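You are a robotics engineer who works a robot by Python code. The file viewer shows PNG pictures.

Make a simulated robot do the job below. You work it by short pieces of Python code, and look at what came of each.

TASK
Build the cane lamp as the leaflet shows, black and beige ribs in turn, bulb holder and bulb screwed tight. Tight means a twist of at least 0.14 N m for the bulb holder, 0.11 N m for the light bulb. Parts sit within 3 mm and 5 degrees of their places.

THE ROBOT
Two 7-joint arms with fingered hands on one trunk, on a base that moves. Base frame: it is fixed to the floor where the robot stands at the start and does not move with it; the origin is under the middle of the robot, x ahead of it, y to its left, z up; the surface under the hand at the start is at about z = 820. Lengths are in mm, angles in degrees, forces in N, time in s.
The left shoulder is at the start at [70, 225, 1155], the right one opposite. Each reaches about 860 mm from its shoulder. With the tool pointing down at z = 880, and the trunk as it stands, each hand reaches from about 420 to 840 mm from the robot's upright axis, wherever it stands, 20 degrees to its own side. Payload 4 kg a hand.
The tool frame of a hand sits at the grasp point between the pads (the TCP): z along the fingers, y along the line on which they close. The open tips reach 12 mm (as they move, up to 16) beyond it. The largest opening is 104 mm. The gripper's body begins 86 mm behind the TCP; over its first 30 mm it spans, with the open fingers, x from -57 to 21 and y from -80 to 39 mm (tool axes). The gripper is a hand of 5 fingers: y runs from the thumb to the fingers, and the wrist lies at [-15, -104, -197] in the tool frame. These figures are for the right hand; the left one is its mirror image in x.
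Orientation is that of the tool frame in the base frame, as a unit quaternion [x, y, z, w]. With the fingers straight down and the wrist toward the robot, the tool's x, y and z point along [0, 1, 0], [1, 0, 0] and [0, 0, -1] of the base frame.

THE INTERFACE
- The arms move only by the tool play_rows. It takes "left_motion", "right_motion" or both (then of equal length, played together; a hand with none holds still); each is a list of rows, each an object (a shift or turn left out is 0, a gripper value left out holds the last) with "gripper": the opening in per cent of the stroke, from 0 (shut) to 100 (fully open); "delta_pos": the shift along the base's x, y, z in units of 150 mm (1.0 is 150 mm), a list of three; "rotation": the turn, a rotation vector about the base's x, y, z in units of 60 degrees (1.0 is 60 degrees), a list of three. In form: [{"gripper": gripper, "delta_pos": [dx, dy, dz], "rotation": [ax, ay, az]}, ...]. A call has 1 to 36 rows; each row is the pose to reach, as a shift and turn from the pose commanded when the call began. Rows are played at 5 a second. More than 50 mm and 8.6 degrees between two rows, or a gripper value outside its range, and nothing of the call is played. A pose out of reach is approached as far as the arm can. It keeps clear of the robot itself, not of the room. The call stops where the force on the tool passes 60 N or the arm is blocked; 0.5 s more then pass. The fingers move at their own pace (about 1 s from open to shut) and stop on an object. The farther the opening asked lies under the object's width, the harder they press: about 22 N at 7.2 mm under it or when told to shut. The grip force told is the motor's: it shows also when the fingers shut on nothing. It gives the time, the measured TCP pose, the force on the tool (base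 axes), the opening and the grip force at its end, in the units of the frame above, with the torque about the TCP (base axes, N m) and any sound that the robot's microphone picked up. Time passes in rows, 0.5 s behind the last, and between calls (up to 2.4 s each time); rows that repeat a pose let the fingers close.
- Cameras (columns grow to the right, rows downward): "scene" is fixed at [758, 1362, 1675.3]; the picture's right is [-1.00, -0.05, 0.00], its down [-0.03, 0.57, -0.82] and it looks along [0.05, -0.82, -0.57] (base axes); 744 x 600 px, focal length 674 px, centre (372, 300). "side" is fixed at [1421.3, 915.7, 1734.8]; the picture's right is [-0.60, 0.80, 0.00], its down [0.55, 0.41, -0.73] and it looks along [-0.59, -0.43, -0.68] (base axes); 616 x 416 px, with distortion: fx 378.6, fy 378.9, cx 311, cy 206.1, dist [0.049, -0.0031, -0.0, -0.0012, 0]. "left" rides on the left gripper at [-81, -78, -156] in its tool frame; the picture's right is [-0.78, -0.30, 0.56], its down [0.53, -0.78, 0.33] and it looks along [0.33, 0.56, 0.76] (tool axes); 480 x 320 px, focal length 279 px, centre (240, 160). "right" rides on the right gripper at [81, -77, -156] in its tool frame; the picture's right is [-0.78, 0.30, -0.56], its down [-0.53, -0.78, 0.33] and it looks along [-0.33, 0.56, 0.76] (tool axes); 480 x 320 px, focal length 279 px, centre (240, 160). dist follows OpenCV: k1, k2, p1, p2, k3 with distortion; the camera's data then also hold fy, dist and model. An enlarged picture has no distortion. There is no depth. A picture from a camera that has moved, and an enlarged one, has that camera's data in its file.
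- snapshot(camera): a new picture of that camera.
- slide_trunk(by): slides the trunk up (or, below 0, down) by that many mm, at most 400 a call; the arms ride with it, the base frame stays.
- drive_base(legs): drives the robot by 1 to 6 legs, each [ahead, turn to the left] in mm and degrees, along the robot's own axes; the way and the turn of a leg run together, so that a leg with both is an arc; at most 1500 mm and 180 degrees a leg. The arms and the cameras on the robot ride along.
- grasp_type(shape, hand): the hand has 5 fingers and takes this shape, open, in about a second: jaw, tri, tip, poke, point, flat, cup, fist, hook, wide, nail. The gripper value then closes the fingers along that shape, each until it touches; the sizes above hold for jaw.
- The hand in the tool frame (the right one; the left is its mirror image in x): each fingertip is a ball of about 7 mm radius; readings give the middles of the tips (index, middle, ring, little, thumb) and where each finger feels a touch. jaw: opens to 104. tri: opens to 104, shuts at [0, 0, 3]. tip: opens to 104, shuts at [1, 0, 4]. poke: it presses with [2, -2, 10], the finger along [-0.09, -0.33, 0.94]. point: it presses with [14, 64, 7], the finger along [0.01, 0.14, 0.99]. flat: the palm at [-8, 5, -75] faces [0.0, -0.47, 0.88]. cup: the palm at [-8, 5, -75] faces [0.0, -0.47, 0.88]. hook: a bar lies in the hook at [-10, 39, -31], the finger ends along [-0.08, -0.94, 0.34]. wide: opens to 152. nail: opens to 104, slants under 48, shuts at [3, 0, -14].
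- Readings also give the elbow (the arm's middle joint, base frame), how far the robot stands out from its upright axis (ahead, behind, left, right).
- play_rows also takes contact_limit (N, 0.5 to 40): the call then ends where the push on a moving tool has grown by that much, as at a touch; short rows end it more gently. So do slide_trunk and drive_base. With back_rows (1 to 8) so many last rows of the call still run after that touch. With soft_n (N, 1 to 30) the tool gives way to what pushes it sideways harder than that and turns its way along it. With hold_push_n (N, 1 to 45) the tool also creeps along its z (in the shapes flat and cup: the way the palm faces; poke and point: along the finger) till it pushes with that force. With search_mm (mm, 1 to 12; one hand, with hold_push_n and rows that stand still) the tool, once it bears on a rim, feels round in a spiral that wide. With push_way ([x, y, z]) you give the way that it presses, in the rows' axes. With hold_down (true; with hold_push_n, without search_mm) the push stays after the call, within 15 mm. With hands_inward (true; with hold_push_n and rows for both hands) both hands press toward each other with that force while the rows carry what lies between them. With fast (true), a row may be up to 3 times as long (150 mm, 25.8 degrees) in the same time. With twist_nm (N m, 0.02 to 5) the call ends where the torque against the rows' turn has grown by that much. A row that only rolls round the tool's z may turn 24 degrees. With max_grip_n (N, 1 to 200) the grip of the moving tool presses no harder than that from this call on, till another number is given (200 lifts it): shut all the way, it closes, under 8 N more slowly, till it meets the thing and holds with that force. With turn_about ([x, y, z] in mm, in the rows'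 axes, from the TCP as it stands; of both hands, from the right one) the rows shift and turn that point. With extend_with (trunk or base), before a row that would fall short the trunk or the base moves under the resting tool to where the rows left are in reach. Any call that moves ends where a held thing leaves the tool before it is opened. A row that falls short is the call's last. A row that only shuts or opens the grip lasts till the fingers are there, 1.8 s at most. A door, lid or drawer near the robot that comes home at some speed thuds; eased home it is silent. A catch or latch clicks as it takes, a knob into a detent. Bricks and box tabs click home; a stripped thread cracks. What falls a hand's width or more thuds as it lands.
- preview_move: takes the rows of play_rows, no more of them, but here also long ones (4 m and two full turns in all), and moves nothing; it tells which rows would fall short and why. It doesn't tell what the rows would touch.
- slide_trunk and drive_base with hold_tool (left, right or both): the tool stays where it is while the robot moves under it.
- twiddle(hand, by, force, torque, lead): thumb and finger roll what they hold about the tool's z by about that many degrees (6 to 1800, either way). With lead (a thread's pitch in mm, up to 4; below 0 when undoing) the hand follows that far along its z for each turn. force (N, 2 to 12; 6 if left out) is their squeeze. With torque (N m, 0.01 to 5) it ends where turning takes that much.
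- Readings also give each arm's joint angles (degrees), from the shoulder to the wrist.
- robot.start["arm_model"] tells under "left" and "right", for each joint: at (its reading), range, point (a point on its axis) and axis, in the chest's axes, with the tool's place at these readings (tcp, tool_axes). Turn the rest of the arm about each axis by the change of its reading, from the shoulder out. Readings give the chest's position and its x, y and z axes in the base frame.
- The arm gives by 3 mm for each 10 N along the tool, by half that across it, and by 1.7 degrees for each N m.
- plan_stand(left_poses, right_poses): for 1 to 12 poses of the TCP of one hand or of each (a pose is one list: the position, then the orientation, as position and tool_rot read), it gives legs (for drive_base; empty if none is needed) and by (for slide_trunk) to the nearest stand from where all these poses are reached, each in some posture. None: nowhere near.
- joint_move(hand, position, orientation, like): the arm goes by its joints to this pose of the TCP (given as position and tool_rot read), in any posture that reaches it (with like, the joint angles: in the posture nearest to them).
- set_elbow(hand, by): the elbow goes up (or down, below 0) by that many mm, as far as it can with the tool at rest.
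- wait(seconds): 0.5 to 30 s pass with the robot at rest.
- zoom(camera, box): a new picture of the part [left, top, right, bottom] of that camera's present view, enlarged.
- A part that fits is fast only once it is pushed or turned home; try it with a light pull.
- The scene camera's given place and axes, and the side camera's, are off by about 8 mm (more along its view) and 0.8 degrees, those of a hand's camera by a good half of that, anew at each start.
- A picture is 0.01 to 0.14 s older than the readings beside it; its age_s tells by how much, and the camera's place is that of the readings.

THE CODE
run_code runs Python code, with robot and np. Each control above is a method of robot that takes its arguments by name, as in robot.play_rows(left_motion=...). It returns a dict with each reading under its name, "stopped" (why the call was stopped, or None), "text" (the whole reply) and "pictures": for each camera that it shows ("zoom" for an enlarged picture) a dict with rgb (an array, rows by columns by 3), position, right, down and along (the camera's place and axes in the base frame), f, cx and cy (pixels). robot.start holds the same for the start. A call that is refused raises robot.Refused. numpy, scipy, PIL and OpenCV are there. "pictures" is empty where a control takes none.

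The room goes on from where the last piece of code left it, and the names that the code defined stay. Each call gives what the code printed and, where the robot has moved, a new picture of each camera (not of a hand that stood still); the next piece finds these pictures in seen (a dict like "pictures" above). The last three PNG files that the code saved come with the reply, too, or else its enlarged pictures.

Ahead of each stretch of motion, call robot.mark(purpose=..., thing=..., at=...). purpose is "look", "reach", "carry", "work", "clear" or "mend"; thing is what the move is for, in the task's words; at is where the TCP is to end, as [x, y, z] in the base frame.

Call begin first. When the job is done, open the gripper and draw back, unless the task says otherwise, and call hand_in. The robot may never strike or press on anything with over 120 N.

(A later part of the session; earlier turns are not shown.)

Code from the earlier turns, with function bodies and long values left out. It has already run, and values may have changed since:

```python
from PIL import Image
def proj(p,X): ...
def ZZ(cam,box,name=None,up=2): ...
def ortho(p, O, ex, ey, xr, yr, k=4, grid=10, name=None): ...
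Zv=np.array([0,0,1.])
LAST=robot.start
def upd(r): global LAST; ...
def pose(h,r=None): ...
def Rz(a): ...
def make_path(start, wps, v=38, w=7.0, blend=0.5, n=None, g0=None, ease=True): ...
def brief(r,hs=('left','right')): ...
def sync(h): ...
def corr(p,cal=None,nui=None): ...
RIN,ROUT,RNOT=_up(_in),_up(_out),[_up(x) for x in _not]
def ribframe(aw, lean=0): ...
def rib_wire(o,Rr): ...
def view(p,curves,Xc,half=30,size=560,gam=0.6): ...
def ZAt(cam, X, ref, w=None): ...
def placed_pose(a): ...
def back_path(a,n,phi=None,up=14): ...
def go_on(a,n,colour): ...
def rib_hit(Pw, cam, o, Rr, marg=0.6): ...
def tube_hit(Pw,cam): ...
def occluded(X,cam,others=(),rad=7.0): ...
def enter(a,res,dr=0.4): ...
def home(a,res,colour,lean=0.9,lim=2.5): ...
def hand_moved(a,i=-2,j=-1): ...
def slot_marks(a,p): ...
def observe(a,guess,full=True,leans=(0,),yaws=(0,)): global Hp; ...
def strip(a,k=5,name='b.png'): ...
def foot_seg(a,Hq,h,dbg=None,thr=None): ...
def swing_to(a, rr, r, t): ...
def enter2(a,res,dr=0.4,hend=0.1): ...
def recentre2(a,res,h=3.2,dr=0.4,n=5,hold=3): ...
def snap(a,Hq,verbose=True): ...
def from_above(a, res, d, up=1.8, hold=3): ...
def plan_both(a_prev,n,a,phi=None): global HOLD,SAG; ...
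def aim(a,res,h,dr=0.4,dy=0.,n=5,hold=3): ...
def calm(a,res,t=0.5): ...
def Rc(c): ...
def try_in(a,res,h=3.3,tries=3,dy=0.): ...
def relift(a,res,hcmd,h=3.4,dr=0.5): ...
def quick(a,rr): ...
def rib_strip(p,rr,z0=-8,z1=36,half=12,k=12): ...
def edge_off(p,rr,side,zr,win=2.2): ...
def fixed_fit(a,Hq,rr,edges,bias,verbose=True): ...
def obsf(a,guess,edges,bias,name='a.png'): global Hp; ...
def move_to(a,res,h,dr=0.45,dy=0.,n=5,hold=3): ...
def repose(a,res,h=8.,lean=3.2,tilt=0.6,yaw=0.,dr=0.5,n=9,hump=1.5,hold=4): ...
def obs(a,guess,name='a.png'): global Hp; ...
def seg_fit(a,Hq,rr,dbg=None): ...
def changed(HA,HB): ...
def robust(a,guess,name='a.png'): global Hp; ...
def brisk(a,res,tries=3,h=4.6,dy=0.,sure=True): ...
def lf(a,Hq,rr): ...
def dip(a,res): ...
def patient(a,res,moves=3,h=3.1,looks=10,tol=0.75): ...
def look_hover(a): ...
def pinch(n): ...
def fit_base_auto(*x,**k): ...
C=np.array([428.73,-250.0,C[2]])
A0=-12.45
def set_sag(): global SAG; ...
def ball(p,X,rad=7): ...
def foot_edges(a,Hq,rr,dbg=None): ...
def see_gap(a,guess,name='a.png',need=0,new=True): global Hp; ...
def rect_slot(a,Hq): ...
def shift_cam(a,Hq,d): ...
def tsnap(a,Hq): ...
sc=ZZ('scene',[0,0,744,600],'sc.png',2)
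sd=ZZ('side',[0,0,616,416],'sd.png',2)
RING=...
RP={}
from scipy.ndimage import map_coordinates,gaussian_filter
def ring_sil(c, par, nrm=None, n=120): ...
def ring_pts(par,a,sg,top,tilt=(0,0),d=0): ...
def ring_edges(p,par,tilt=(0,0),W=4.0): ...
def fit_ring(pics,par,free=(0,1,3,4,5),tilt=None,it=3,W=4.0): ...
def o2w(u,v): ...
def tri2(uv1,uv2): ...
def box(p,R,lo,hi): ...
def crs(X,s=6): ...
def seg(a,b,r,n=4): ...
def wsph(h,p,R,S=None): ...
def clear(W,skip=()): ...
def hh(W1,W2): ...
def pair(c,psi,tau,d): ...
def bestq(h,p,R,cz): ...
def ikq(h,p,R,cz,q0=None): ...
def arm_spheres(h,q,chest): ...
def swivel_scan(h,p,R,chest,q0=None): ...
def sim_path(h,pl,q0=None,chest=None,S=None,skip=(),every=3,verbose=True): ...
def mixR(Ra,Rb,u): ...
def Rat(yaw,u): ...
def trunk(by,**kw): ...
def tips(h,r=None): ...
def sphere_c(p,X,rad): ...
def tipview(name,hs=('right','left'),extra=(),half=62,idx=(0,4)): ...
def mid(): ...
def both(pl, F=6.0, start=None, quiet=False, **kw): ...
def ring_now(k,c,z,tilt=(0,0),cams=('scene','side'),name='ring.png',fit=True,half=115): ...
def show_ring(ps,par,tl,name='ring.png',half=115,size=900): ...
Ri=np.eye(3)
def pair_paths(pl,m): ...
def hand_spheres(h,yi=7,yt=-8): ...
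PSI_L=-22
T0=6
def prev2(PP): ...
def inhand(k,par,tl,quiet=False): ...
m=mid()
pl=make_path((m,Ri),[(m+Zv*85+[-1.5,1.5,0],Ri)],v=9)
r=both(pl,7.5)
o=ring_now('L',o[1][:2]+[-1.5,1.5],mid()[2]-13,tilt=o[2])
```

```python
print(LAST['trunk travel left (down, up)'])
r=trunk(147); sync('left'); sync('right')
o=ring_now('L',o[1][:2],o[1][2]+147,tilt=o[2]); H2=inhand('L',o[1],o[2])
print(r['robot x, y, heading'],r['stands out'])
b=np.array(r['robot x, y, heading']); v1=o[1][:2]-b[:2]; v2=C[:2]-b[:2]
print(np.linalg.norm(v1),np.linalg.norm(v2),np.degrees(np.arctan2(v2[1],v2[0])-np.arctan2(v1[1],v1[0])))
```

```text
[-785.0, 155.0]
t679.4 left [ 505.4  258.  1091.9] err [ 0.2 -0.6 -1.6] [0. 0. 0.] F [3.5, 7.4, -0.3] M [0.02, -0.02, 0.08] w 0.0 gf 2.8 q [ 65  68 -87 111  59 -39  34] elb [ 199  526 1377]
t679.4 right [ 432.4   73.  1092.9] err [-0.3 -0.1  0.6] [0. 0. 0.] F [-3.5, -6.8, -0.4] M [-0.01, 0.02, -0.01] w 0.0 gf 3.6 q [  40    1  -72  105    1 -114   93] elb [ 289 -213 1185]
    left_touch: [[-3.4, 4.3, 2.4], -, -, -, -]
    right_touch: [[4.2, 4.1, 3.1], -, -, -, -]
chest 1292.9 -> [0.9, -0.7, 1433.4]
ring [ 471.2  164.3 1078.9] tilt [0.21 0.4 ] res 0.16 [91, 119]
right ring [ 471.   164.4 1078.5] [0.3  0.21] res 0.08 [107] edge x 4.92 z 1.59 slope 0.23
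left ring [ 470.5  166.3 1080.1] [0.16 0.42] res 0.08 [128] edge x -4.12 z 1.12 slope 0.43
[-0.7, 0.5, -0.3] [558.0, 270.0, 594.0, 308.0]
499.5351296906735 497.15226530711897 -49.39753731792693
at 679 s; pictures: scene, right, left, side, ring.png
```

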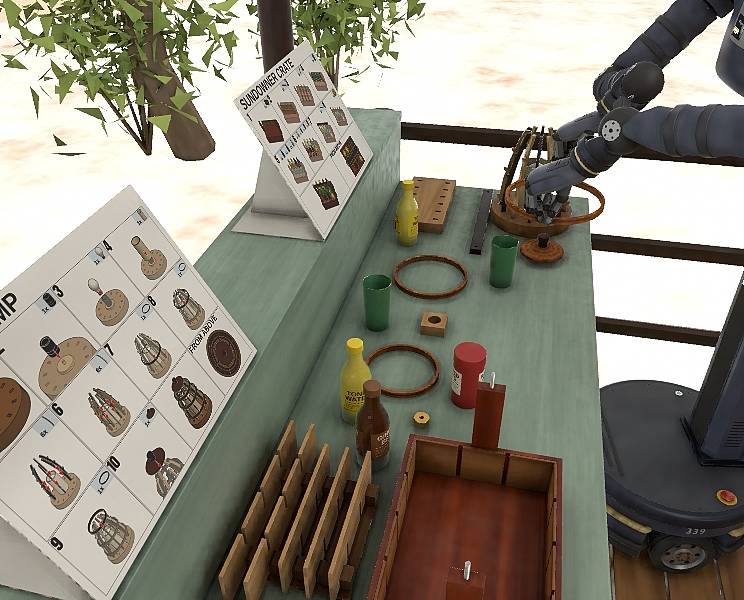

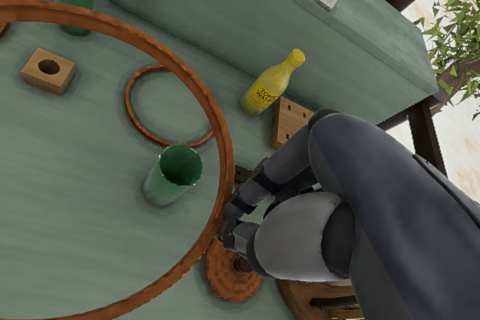

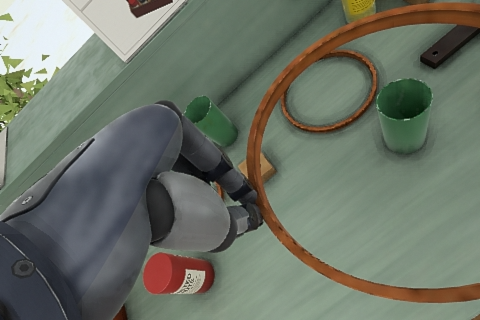

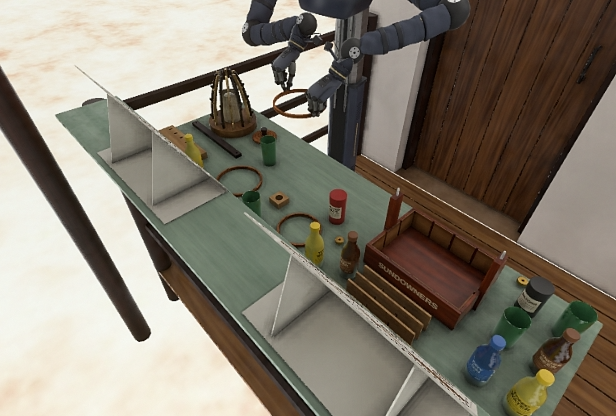

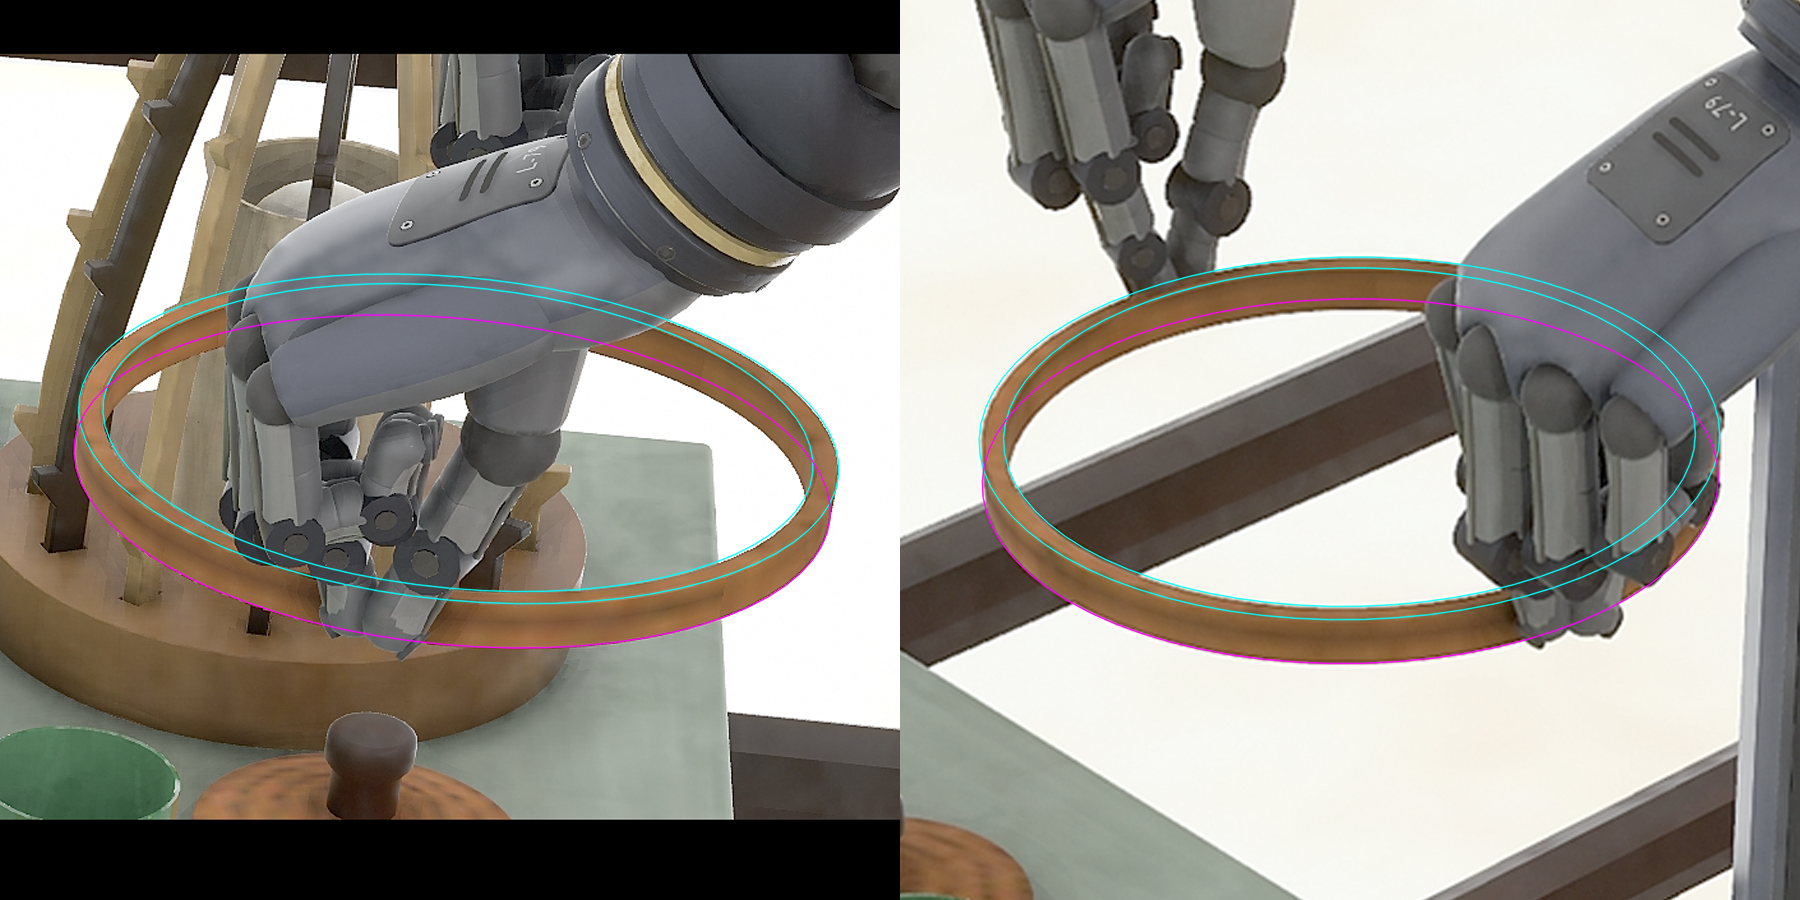

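```python
a=ZZ('scene',[560,300,744,600]); b=ZZ('side',[290,60,470,230])
def bright(p,s): 
    im=Image.fromarray(np.uint8(255*(p['rgb']/255.)**0.55)); return im.resize((int(im.width*s),int(im.height*s)),Image.BICUBIC)
bright(a,1.5).save('b1.png'); bright(b,1.8).save('b2.png')
ortho(a,[0,0,300],[0,-1,0],[1,0,0],(-450,450),(-150,450),k=1.2,grid=50,name='b3.png');
# arms' sweep over the room
q={h:LAST[h+'_joint angles'] for h in('right','left')}; ch=LAST['chest position']
for dz in(0,-196):
  for th in((0,-15,-30,-40,-49.4) if dz==0 else (-49.4,)):
    s=f'{th} {dz}'
    for h in q:
        W=np.vstack([arm_spheres(h,q[h],ch),wsph(h,*pose(h))]); W[:,:3]=W[:,:3]@Rz(th).T+Zv*dz
        s+=f' {h} {clear(W)} ymin {(W[:,1]-W[:,3]).min():.0f}'
    print(s)
```

```text
0 0 right (np.float64(105.3), 'lamp') ymin -280 left (np.float64(230.5), 'cup1') ymin 170
-15 0 right (np.float64(118.7), 'lamp') ymin -333 left (np.float64(166.2), 'cup1') ymin 90
-30 0 right (np.float64(50.4), 'lamp') ymin -382 left (np.float64(166.5), 'cup1') ymin -63
-40 0 right (np.float64(37.1), 'lamp') ymin -402 left (np.float64(123.2), 'lamp') ymin -164
-49.4 0 right (np.float64(61.7), 'lamp') ymin -411 left (np.float64(64.6), 'lamp') ymin -254
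-49.4 -196 right (np.float64(3.1), 'lamp') ymin -411 left (np.float64(7.5), 'lamp') ymin -254
at 679 s; pictures: b1.png, b2.png, b3.png
```

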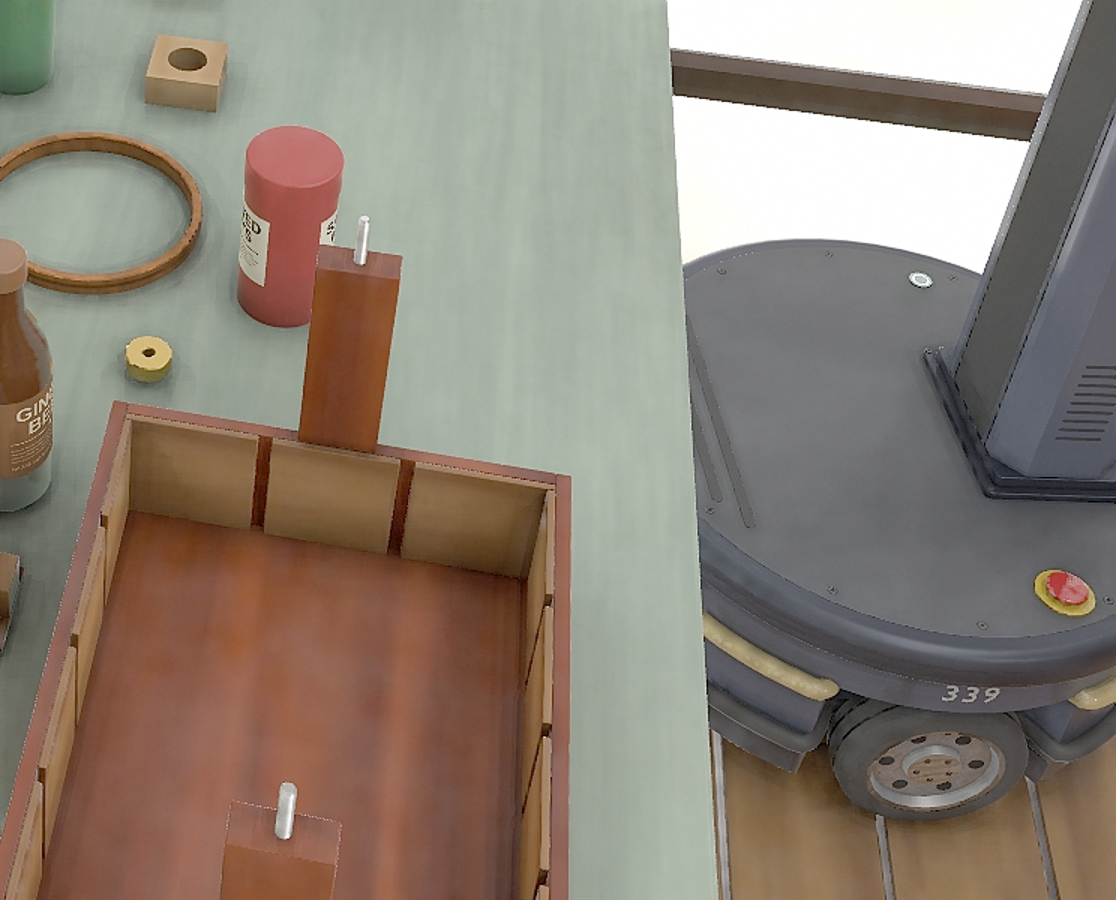

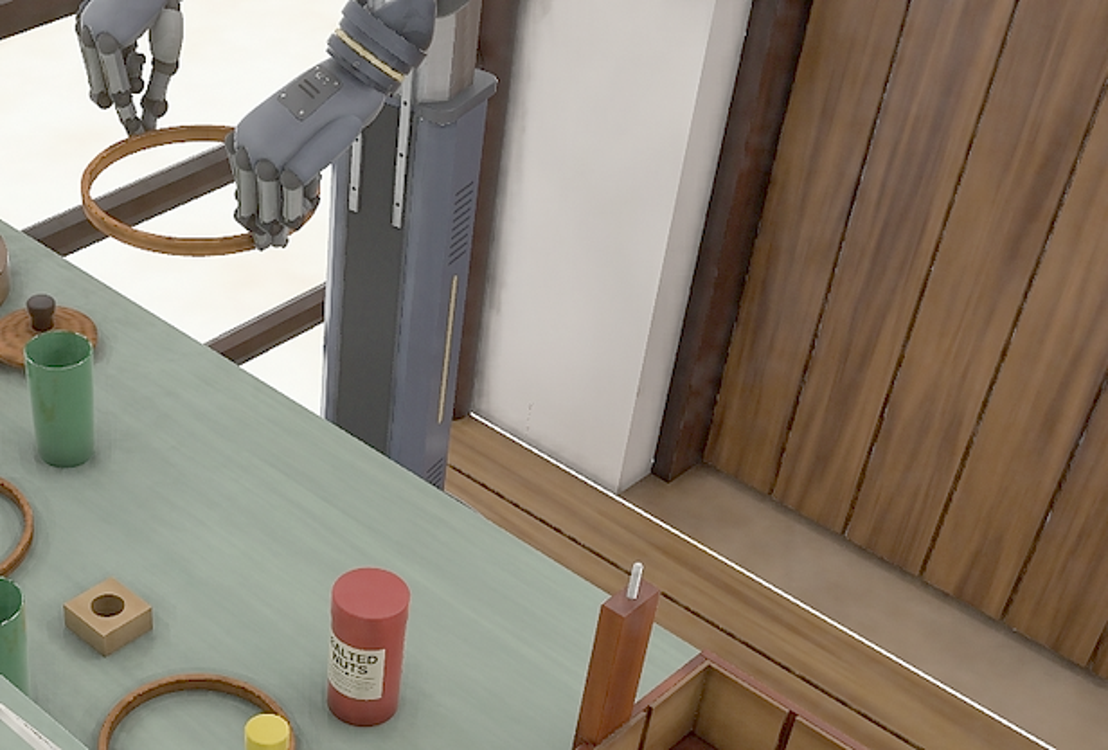

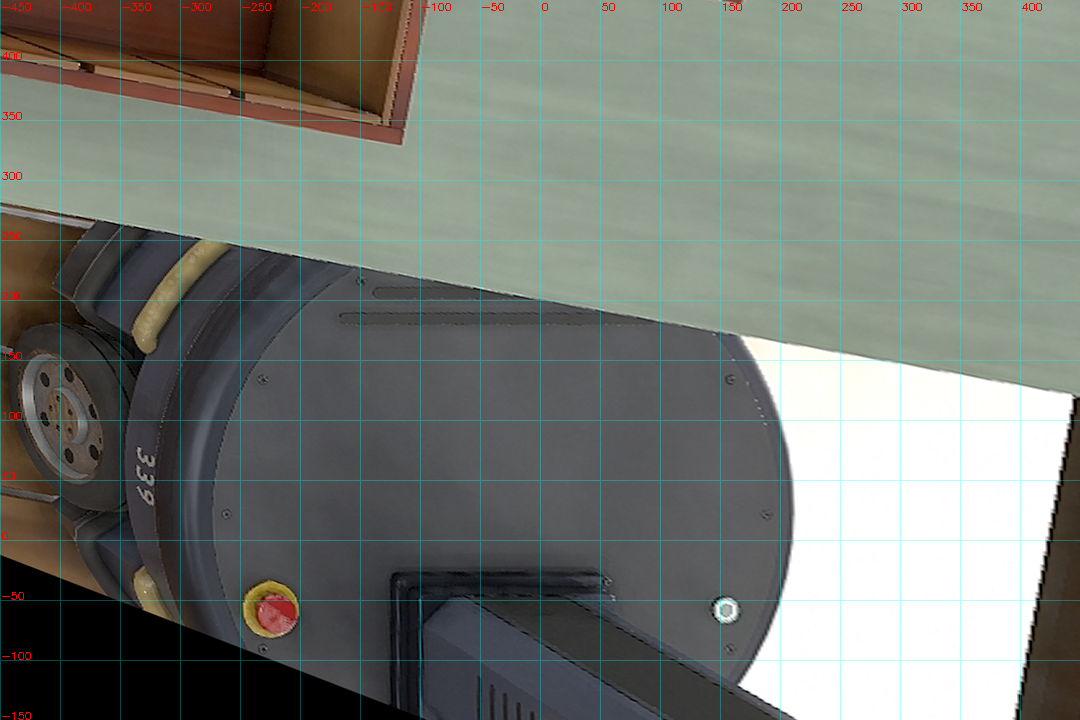

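```python
r=upd(robot.drive_base(legs=[[0,-49.4]],contact_limit=8)); sync('left'); sync('right'); brief(r)
print(r['robot x, y, heading'],mid())
c_=mid()+Rz(-49.4)@[2.3,-1.2,-13.5]
o=ring_now('L',c_[:2],c_[2],tilt=(0.4,0.1)); H2=inhand('L',o[1],o[2])
```

```text
t686.7 left [ 523.3 -216.7 1092.8] err [0. 0. 0.] [0. 0. 0.] F [7.9, 3.2, 0.3] M [-0.01, -0.04, 0.06] w 0.0 gf 3.4 q [ 65  68 -87 111  59 -39  34] elb [ 525  193 1376]
t686.7 right [ 337.2 -280.8 1092.9] err [0. 0. 0.] [0. 0. 0.] F [-7.7, -2.7, 0.0] M [0.03, 0.02, 0.0] w 0.0 gf 2.7 q [  40    1  -72  105    1 -114   93] elb [  26 -354 1185]
    left_touch: [[-2.9, 4.7, 2.4], -, -, -, -]
    right_touch: [[4.3, 4.2, 2.5], -, -, -, -]
[2.0, -1.1, -49.7] [ 430.25 -248.75 1092.85]
ring [ 431.4 -252.4 1079.9] tilt [0.54 0.17] res 0.15 [115, 30]
right ring [ 429.5 -253.1 1073.3] [-2.88 -2.4 ] res 0.14 [79] edge x 1.43 z 10.07 slope -3.65
left ring [ 432.1 -251.5 1078.1] [-1.98  0.37] res 0.24 [79] edge x -2.74 z 5.19 slope -1.90
at 687 s; pictures: scene, right, left, side, ring.png
```

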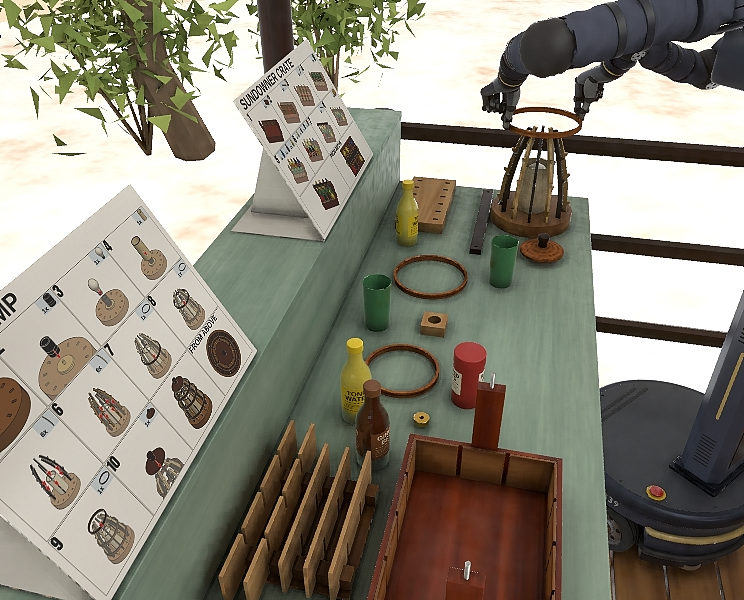

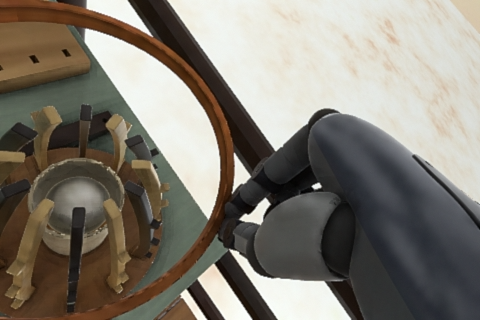

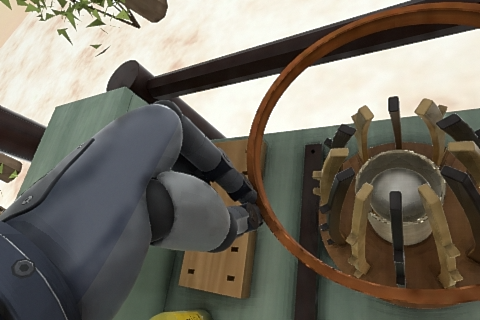

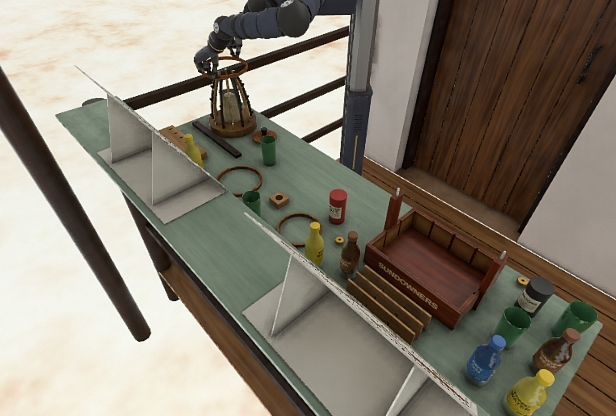

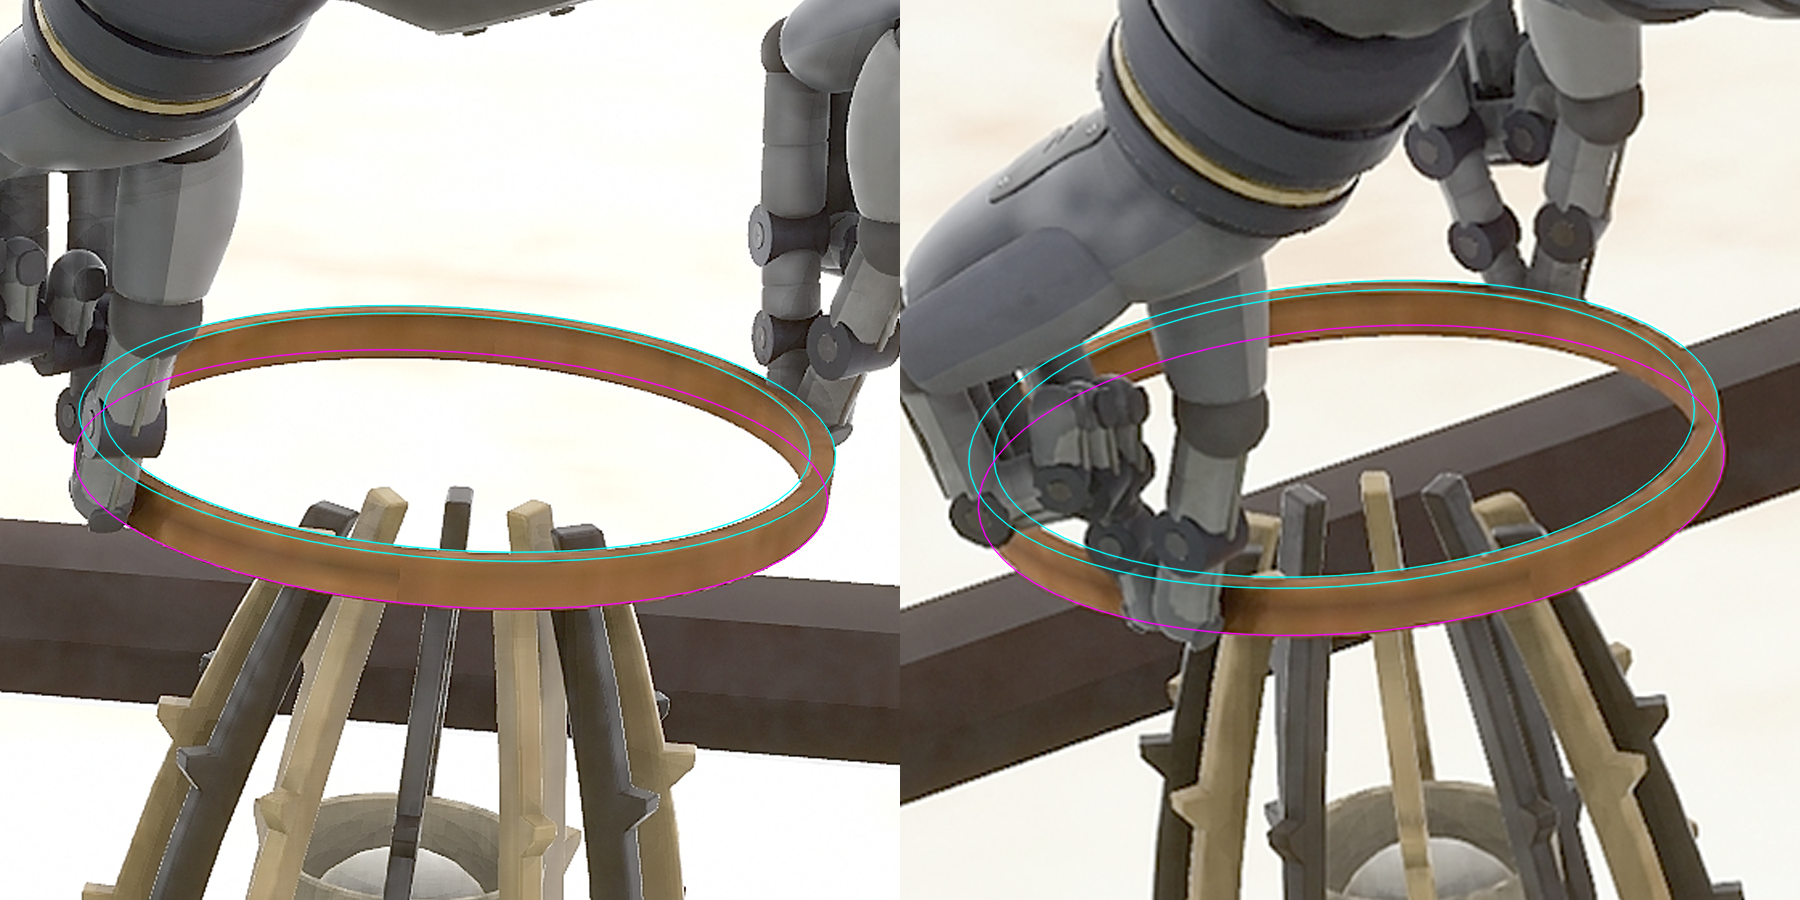

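```python
def ring_edges(p,par,tilt=(0,0),W=4.0):
    c=corr(p)
    if 'sm' not in p: p['sm']=np.stack([gaussian_filter(p['rgb'][...,k].astype(float),0.7) for k in range(3)],2)
    im=p['sm']
    a,sg,top=ring_sil(c,par,n=180)
    u0=proj(c,ring_pts(par,a,sg,top,tilt)); u1=proj(c,ring_pts(par,a+0.01,sg,top,tilt)); un=proj(c,ring_pts(par,a,sg,top,tilt,1.0))
    t=u1-u0; t/=np.linalg.norm(t,axis=1)[:,None]; nn=np.stack([t[:,1],-t[:,0]],1); nn*=np.sign(np.einsum('ij,ij->i',nn,un-u0))[:,None]
    sc_=c['f']/((np.array(par[:3])-c['position'])@c['along']); ts=np.linspace(-W-1,W+1,81)*sc_
    U=u0[:,None]+ts[None,:,None]*nn[:,None]
    V=np.stack([map_coordinates(im[...,k],[U[...,1],U[...,0]],order=1,cval=np.nan) for k in range(3)],2)
    res=[]; st=max(2,int(round(1.0/(2*(W+1)/80))))
    for i in range(len(a)):
        v=V[i]
        if np.isnan(v).any(): continue
        s=v.sum(1)+15; rr=(v[:,0]-v[:,1])/s; bb=(v[:,1]-v[:,2])/s
        isring=(rr>0.125)&(bb>0.07)&(v[:,0]>45)
        if not isring[:40+st].any() or isring[-st:].any(): continue
        k=np.where(isring)[0].max()
        lo=max(k-st,0); hi=min(k+2*st,80)
        A,B=v[max(k-st//2,0)],v[hi]
        if np.linalg.norm(A-B)<25: continue
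        f=(v[lo:hi+1]-A)@(B-A)/((B-A)@(B-A)); j=np.argmax(f>0.5)
        if j==0: continue
        tt=np.interp(lo+j-1+(0.5-f[j-1])/(f[j]-f[j-1]),np.arange(81),ts)
        res.append((a[i],sg[i],top[i],*(u0[i]+tt*nn[i]),*nn[i]))
    return c,np.array(res),sc_
print('check on table pictures',fit_ring(RP['L'],[482,280,820,94.2,88,12],(0,1,2,3,4,5),tilt=(0,0)))
ps=o[0]; par=np.array([430.9,-251.3,1079.3,94.2,88,12])
par,tl,e,n=fit_ring(ps,par,(0,1,2),tilt=(0.4,0.1),W=2.5); print(par,tl,e,n)
o=(ps,par,tl); H2=inhand('L',par,tl)
X=np.array([C[0],C[1],960.]); LP=(ZAt('scene',X,sc),ZAt('side',X,sd))
def wires(lean=1.0,As=range(0,360,30),col=(0,255,255)):
    return [(w,col) for a in As for w in rib_wire(placed_pose(a)[0],ribframe(A0+a,lean))]
Image.fromarray(np.hstack([view(LP[0],wires(As=(0,30,60,120,150,180,210)),X,half=115,size=1000),view(LP[1],wires(As=(-60,-30,0,30,90,120,150)),X,half=115,size=1000)])).save('lamp.png')
print(RNOT)
```

```text
check on table pictures (array([482.55, 279.63, 819.4 ,  94.08,  88.1 ,  12.04]), array([-0.11, -0.01]), np.float64(0.1759283725444687), [335, 246])
[ 431.45 -252.65 1079.8    94.2    88.     12.  ] [0.47 0.16] 0.14899175743846466 [270, 226]
right ring [ 430.8 -252.3 1078.6] [ 0.28 -0.8 ] res 0.12 [174] edge x 3.63 z 4.01 slope -0.16
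left ring [ 431.8 -251.6 1078.5] [-1.3  -0.35] res 0.31 [181] edge x -3.47 z 3.44 slope -1.52
[array([[ 6.18, 34.98],
       [14.39, 44.81],
       [14.26, 48.11],
       [ 6.16, 48.28]]), array([[ -1.09, 112.65],
       [  4.35, 119.34],
       [  4.22, 122.64],
       [ -3.18, 122.79]]), array([[-14.23, 168.43],
       [ -9.29, 174.63],
       [ -9.42, 178.14],
       [-17.32, 178.3 ]])]
at 687 s; pictures: lamp.png
```

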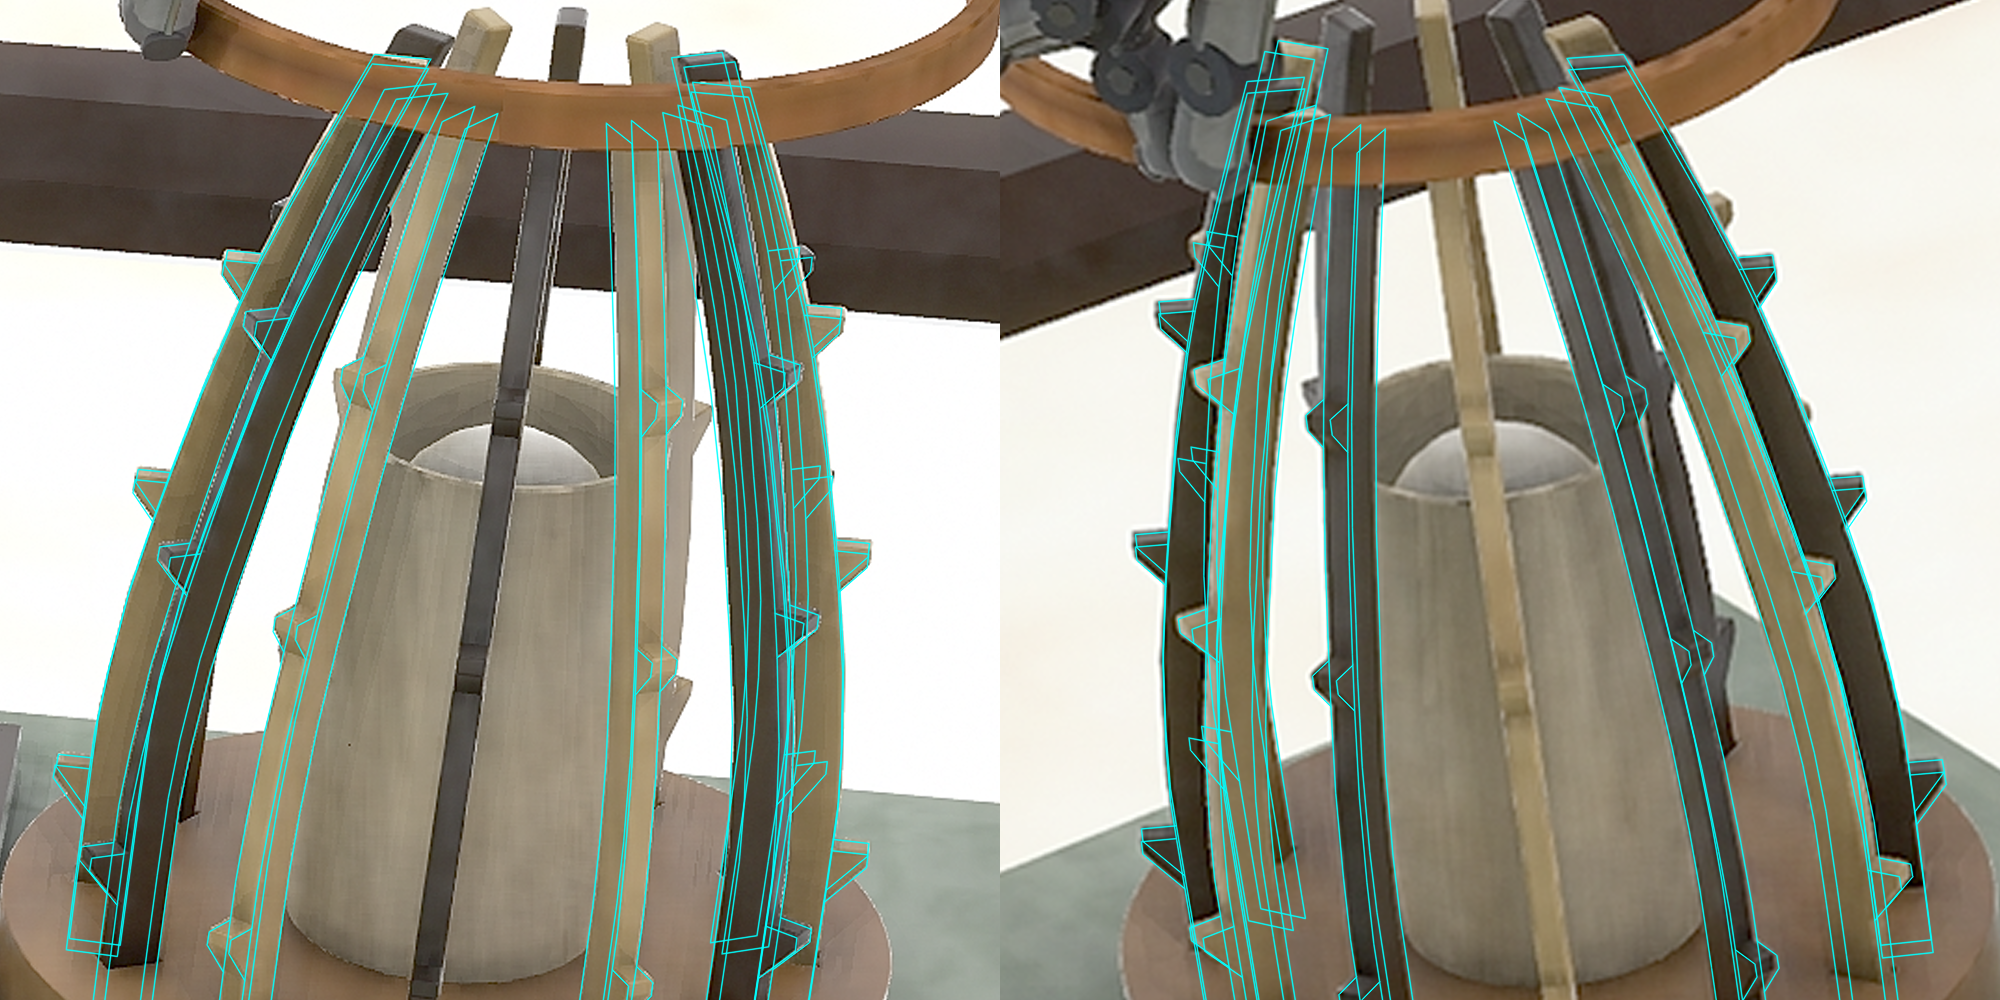

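```python
m=mid(); d=np.r_[C[:2]-o[1][:2],968-o[1][2]]
pl=make_path((m,Ri),[(m+d*[1,1,0.4],Ri),(m+d,Ri)],v=9)
PP=pair_paths(pl,m); t=prev2(PP); print(len(pl),t)
if t.startswith('every'):
    r=both(pl,7.5)
    o=ring_now('L',C[:2],968,tilt=o[2]); print(o[1][:2]-C[:2])
```

```text
15 every row is in reach
t690.1 left [ 522.6 -213.4  982.2] err [0. 0. 0.] [0. 0. 0.] F [6.5, 2.5, -0.2] M [0.01, -0.02, 0.04] w 0.0 gf 3.0 q [ 52  61 -88 100  45 -28  39] elb [ 518  167 1327]
t690.1 right [ 333.9 -278.4  980.1] err [0. 0. 0.] [0. 0. 0.] F [-7.5, -1.9, -0.2] M [-0.02, 0.01, -0.06] w 0.0 gf 2.7 q [ 32   3 -77  93  -6 -98  98] elb [  -5 -336 1154]
    right_touch: [[4.4, 3.9, 3.2], -, -, -, -]
    left joints allow a turn about the tool's z of: [10.0, -160.0]
    right joints allow a turn about the tool's z of: [30.0, -100.0]
mid [ 428.2 -245.9  981.2] half gap 99.8
right [0.9, 5.4, 4.1] [-1.6, -4.8, 2.7]
left [-1.3, 5.0, 3.9] [1.2, -6.3, 3.0]
ring [ 428.9 -250.1  968.2] tilt [ 0.41 -0.12] res 0.2 [181, 146]
[ 0.13 -0.09]
at 690 s; pictures: scene, right, left, side, ring.png
```

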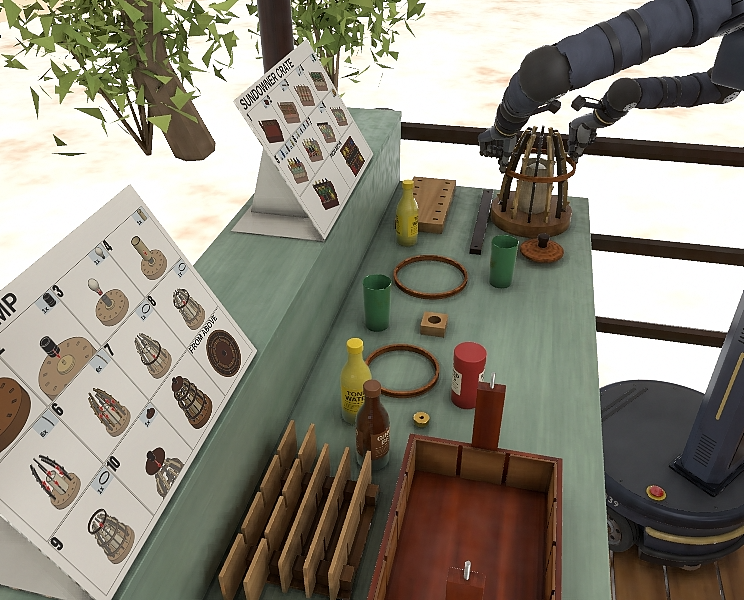

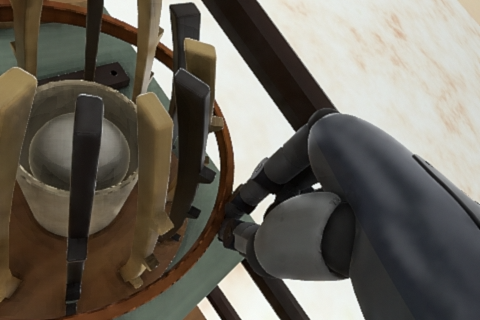

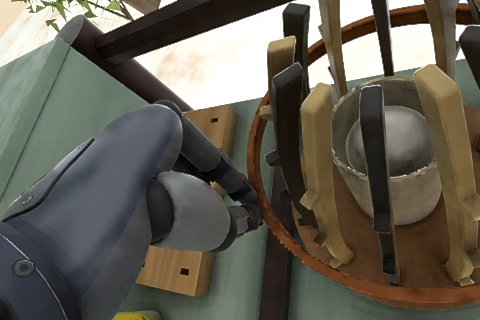

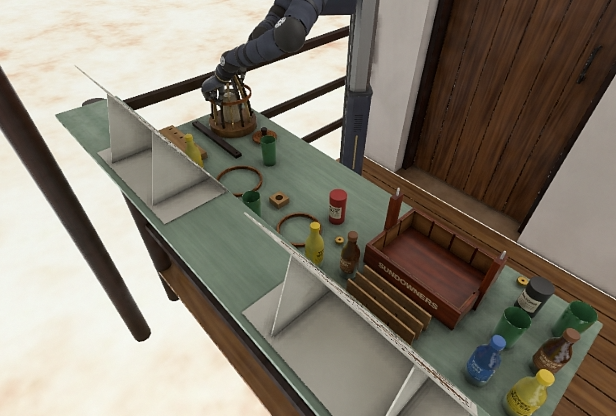

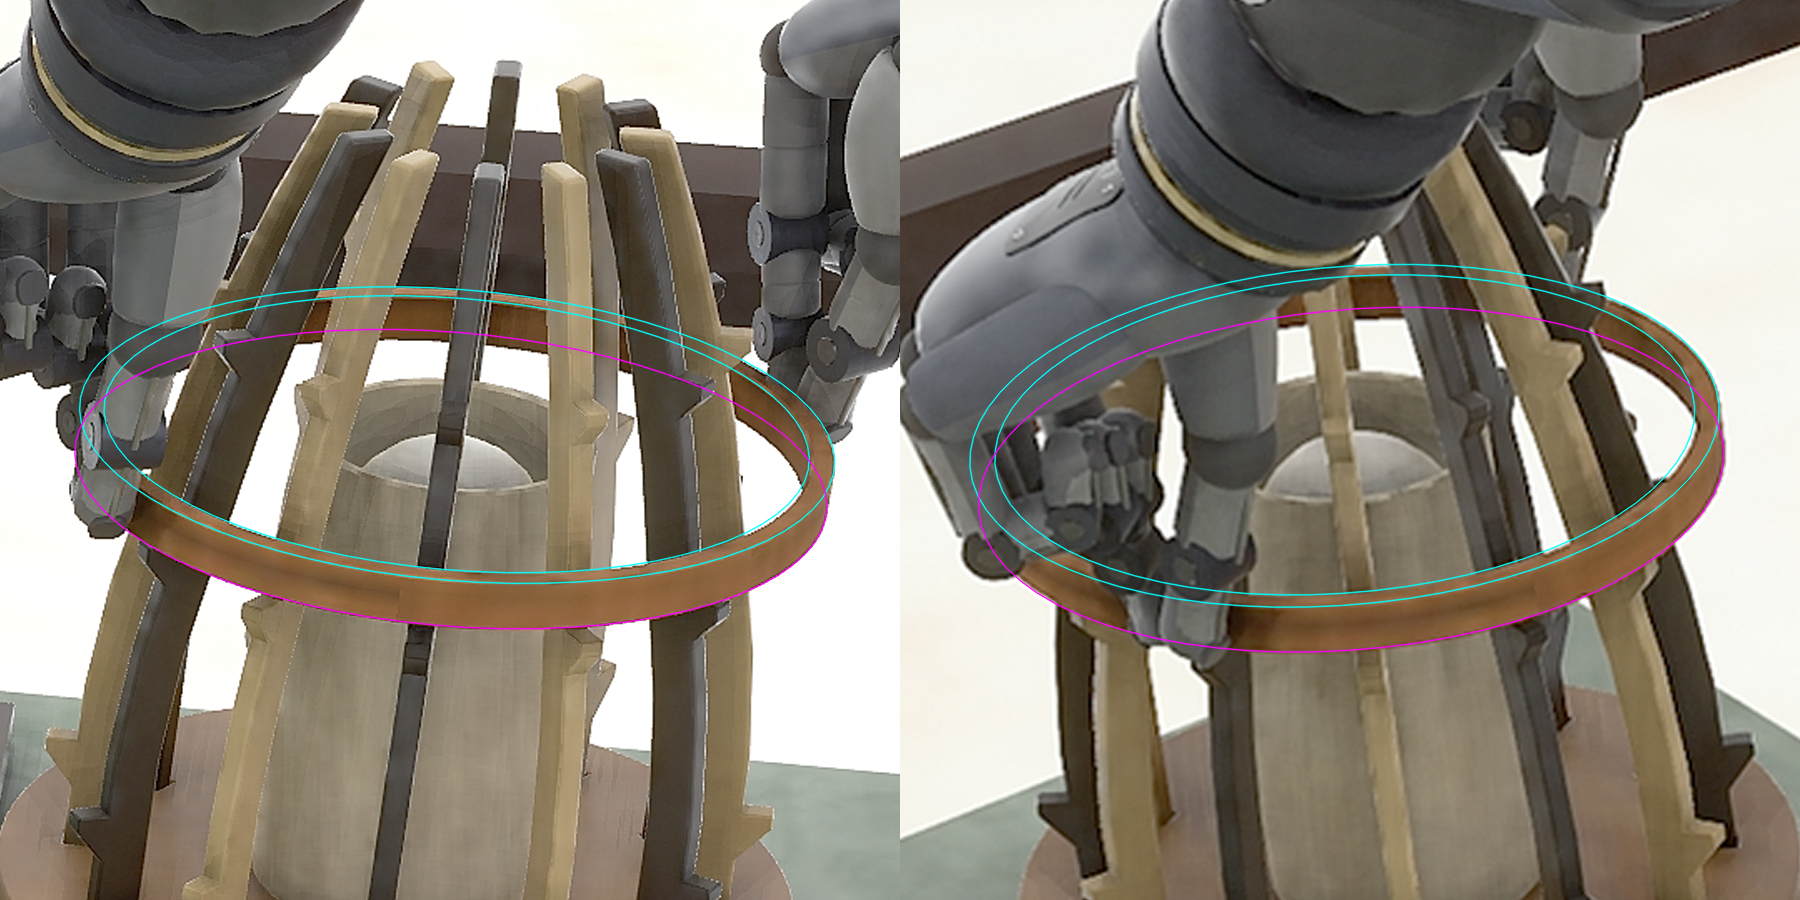

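```python
m=mid(); d=np.r_[C[:2]-o[1][:2],891-o[1][2]]
pl=make_path((m,Ri),[(m+d,Ri)],v=8)
PP=pair_paths(pl,m); t=prev2(PP); print(len(pl),t)
print([clear(wsph(h,*PP[h][-1][:2])) for h in PP])
if t.startswith('every'):
    r=both(pl,7.5)
    o=ring_now('L',C[:2],891,tilt=o[2]); print(o[1][:2]-C[:2])
```

```text
12 every row is in reach
[(np.float64(4.8), 'lamp'), (np.float64(6.2), 'lamp')]
t692.9 left [ 522.5 -214.3  903.9] err [0. 0. 0.] [0. 0. 0.] F [6.3, 2.1, 0.2] M [0.0, -0.04, 0.07] w 0.0 gf 2.9 q [ 44  54 -88  87  40 -20  40] elb [ 507  146 1281]
t692.9 right [ 333.  -279.3  902.5] err [0. 0. 0.] [0. 0. 0.] F [-6.8, -3.0, -0.6] M [0.0, 0.04, -0.06] w 0.0 gf 3.0 q [ 28   1 -79  80 -10 -86 102] elb [ -13 -311 1144]
    right_touch: [[3.7, 4.4, 3.4], -, -, -, -]
    left joints allow a turn about the tool's z of: [10.0, -190.0]
    right joints allow a turn about the tool's z of: [20.0, -190.0]
mid [ 427.8 -246.8  903.2] half gap 100.2
right [0.9, 5.4, 4.1] [-1.6, -4.8, 2.7]
left [-1.3, 5.0, 3.9] [1.2, -6.3, 3.0]
ring [ 428.9 -249.2  890.8] tilt [ 0.53 -0.21] res 0.15 [121, 72]
[0.18 0.76]
at 693 s; pictures: scene, right, left, side, ring.png
```

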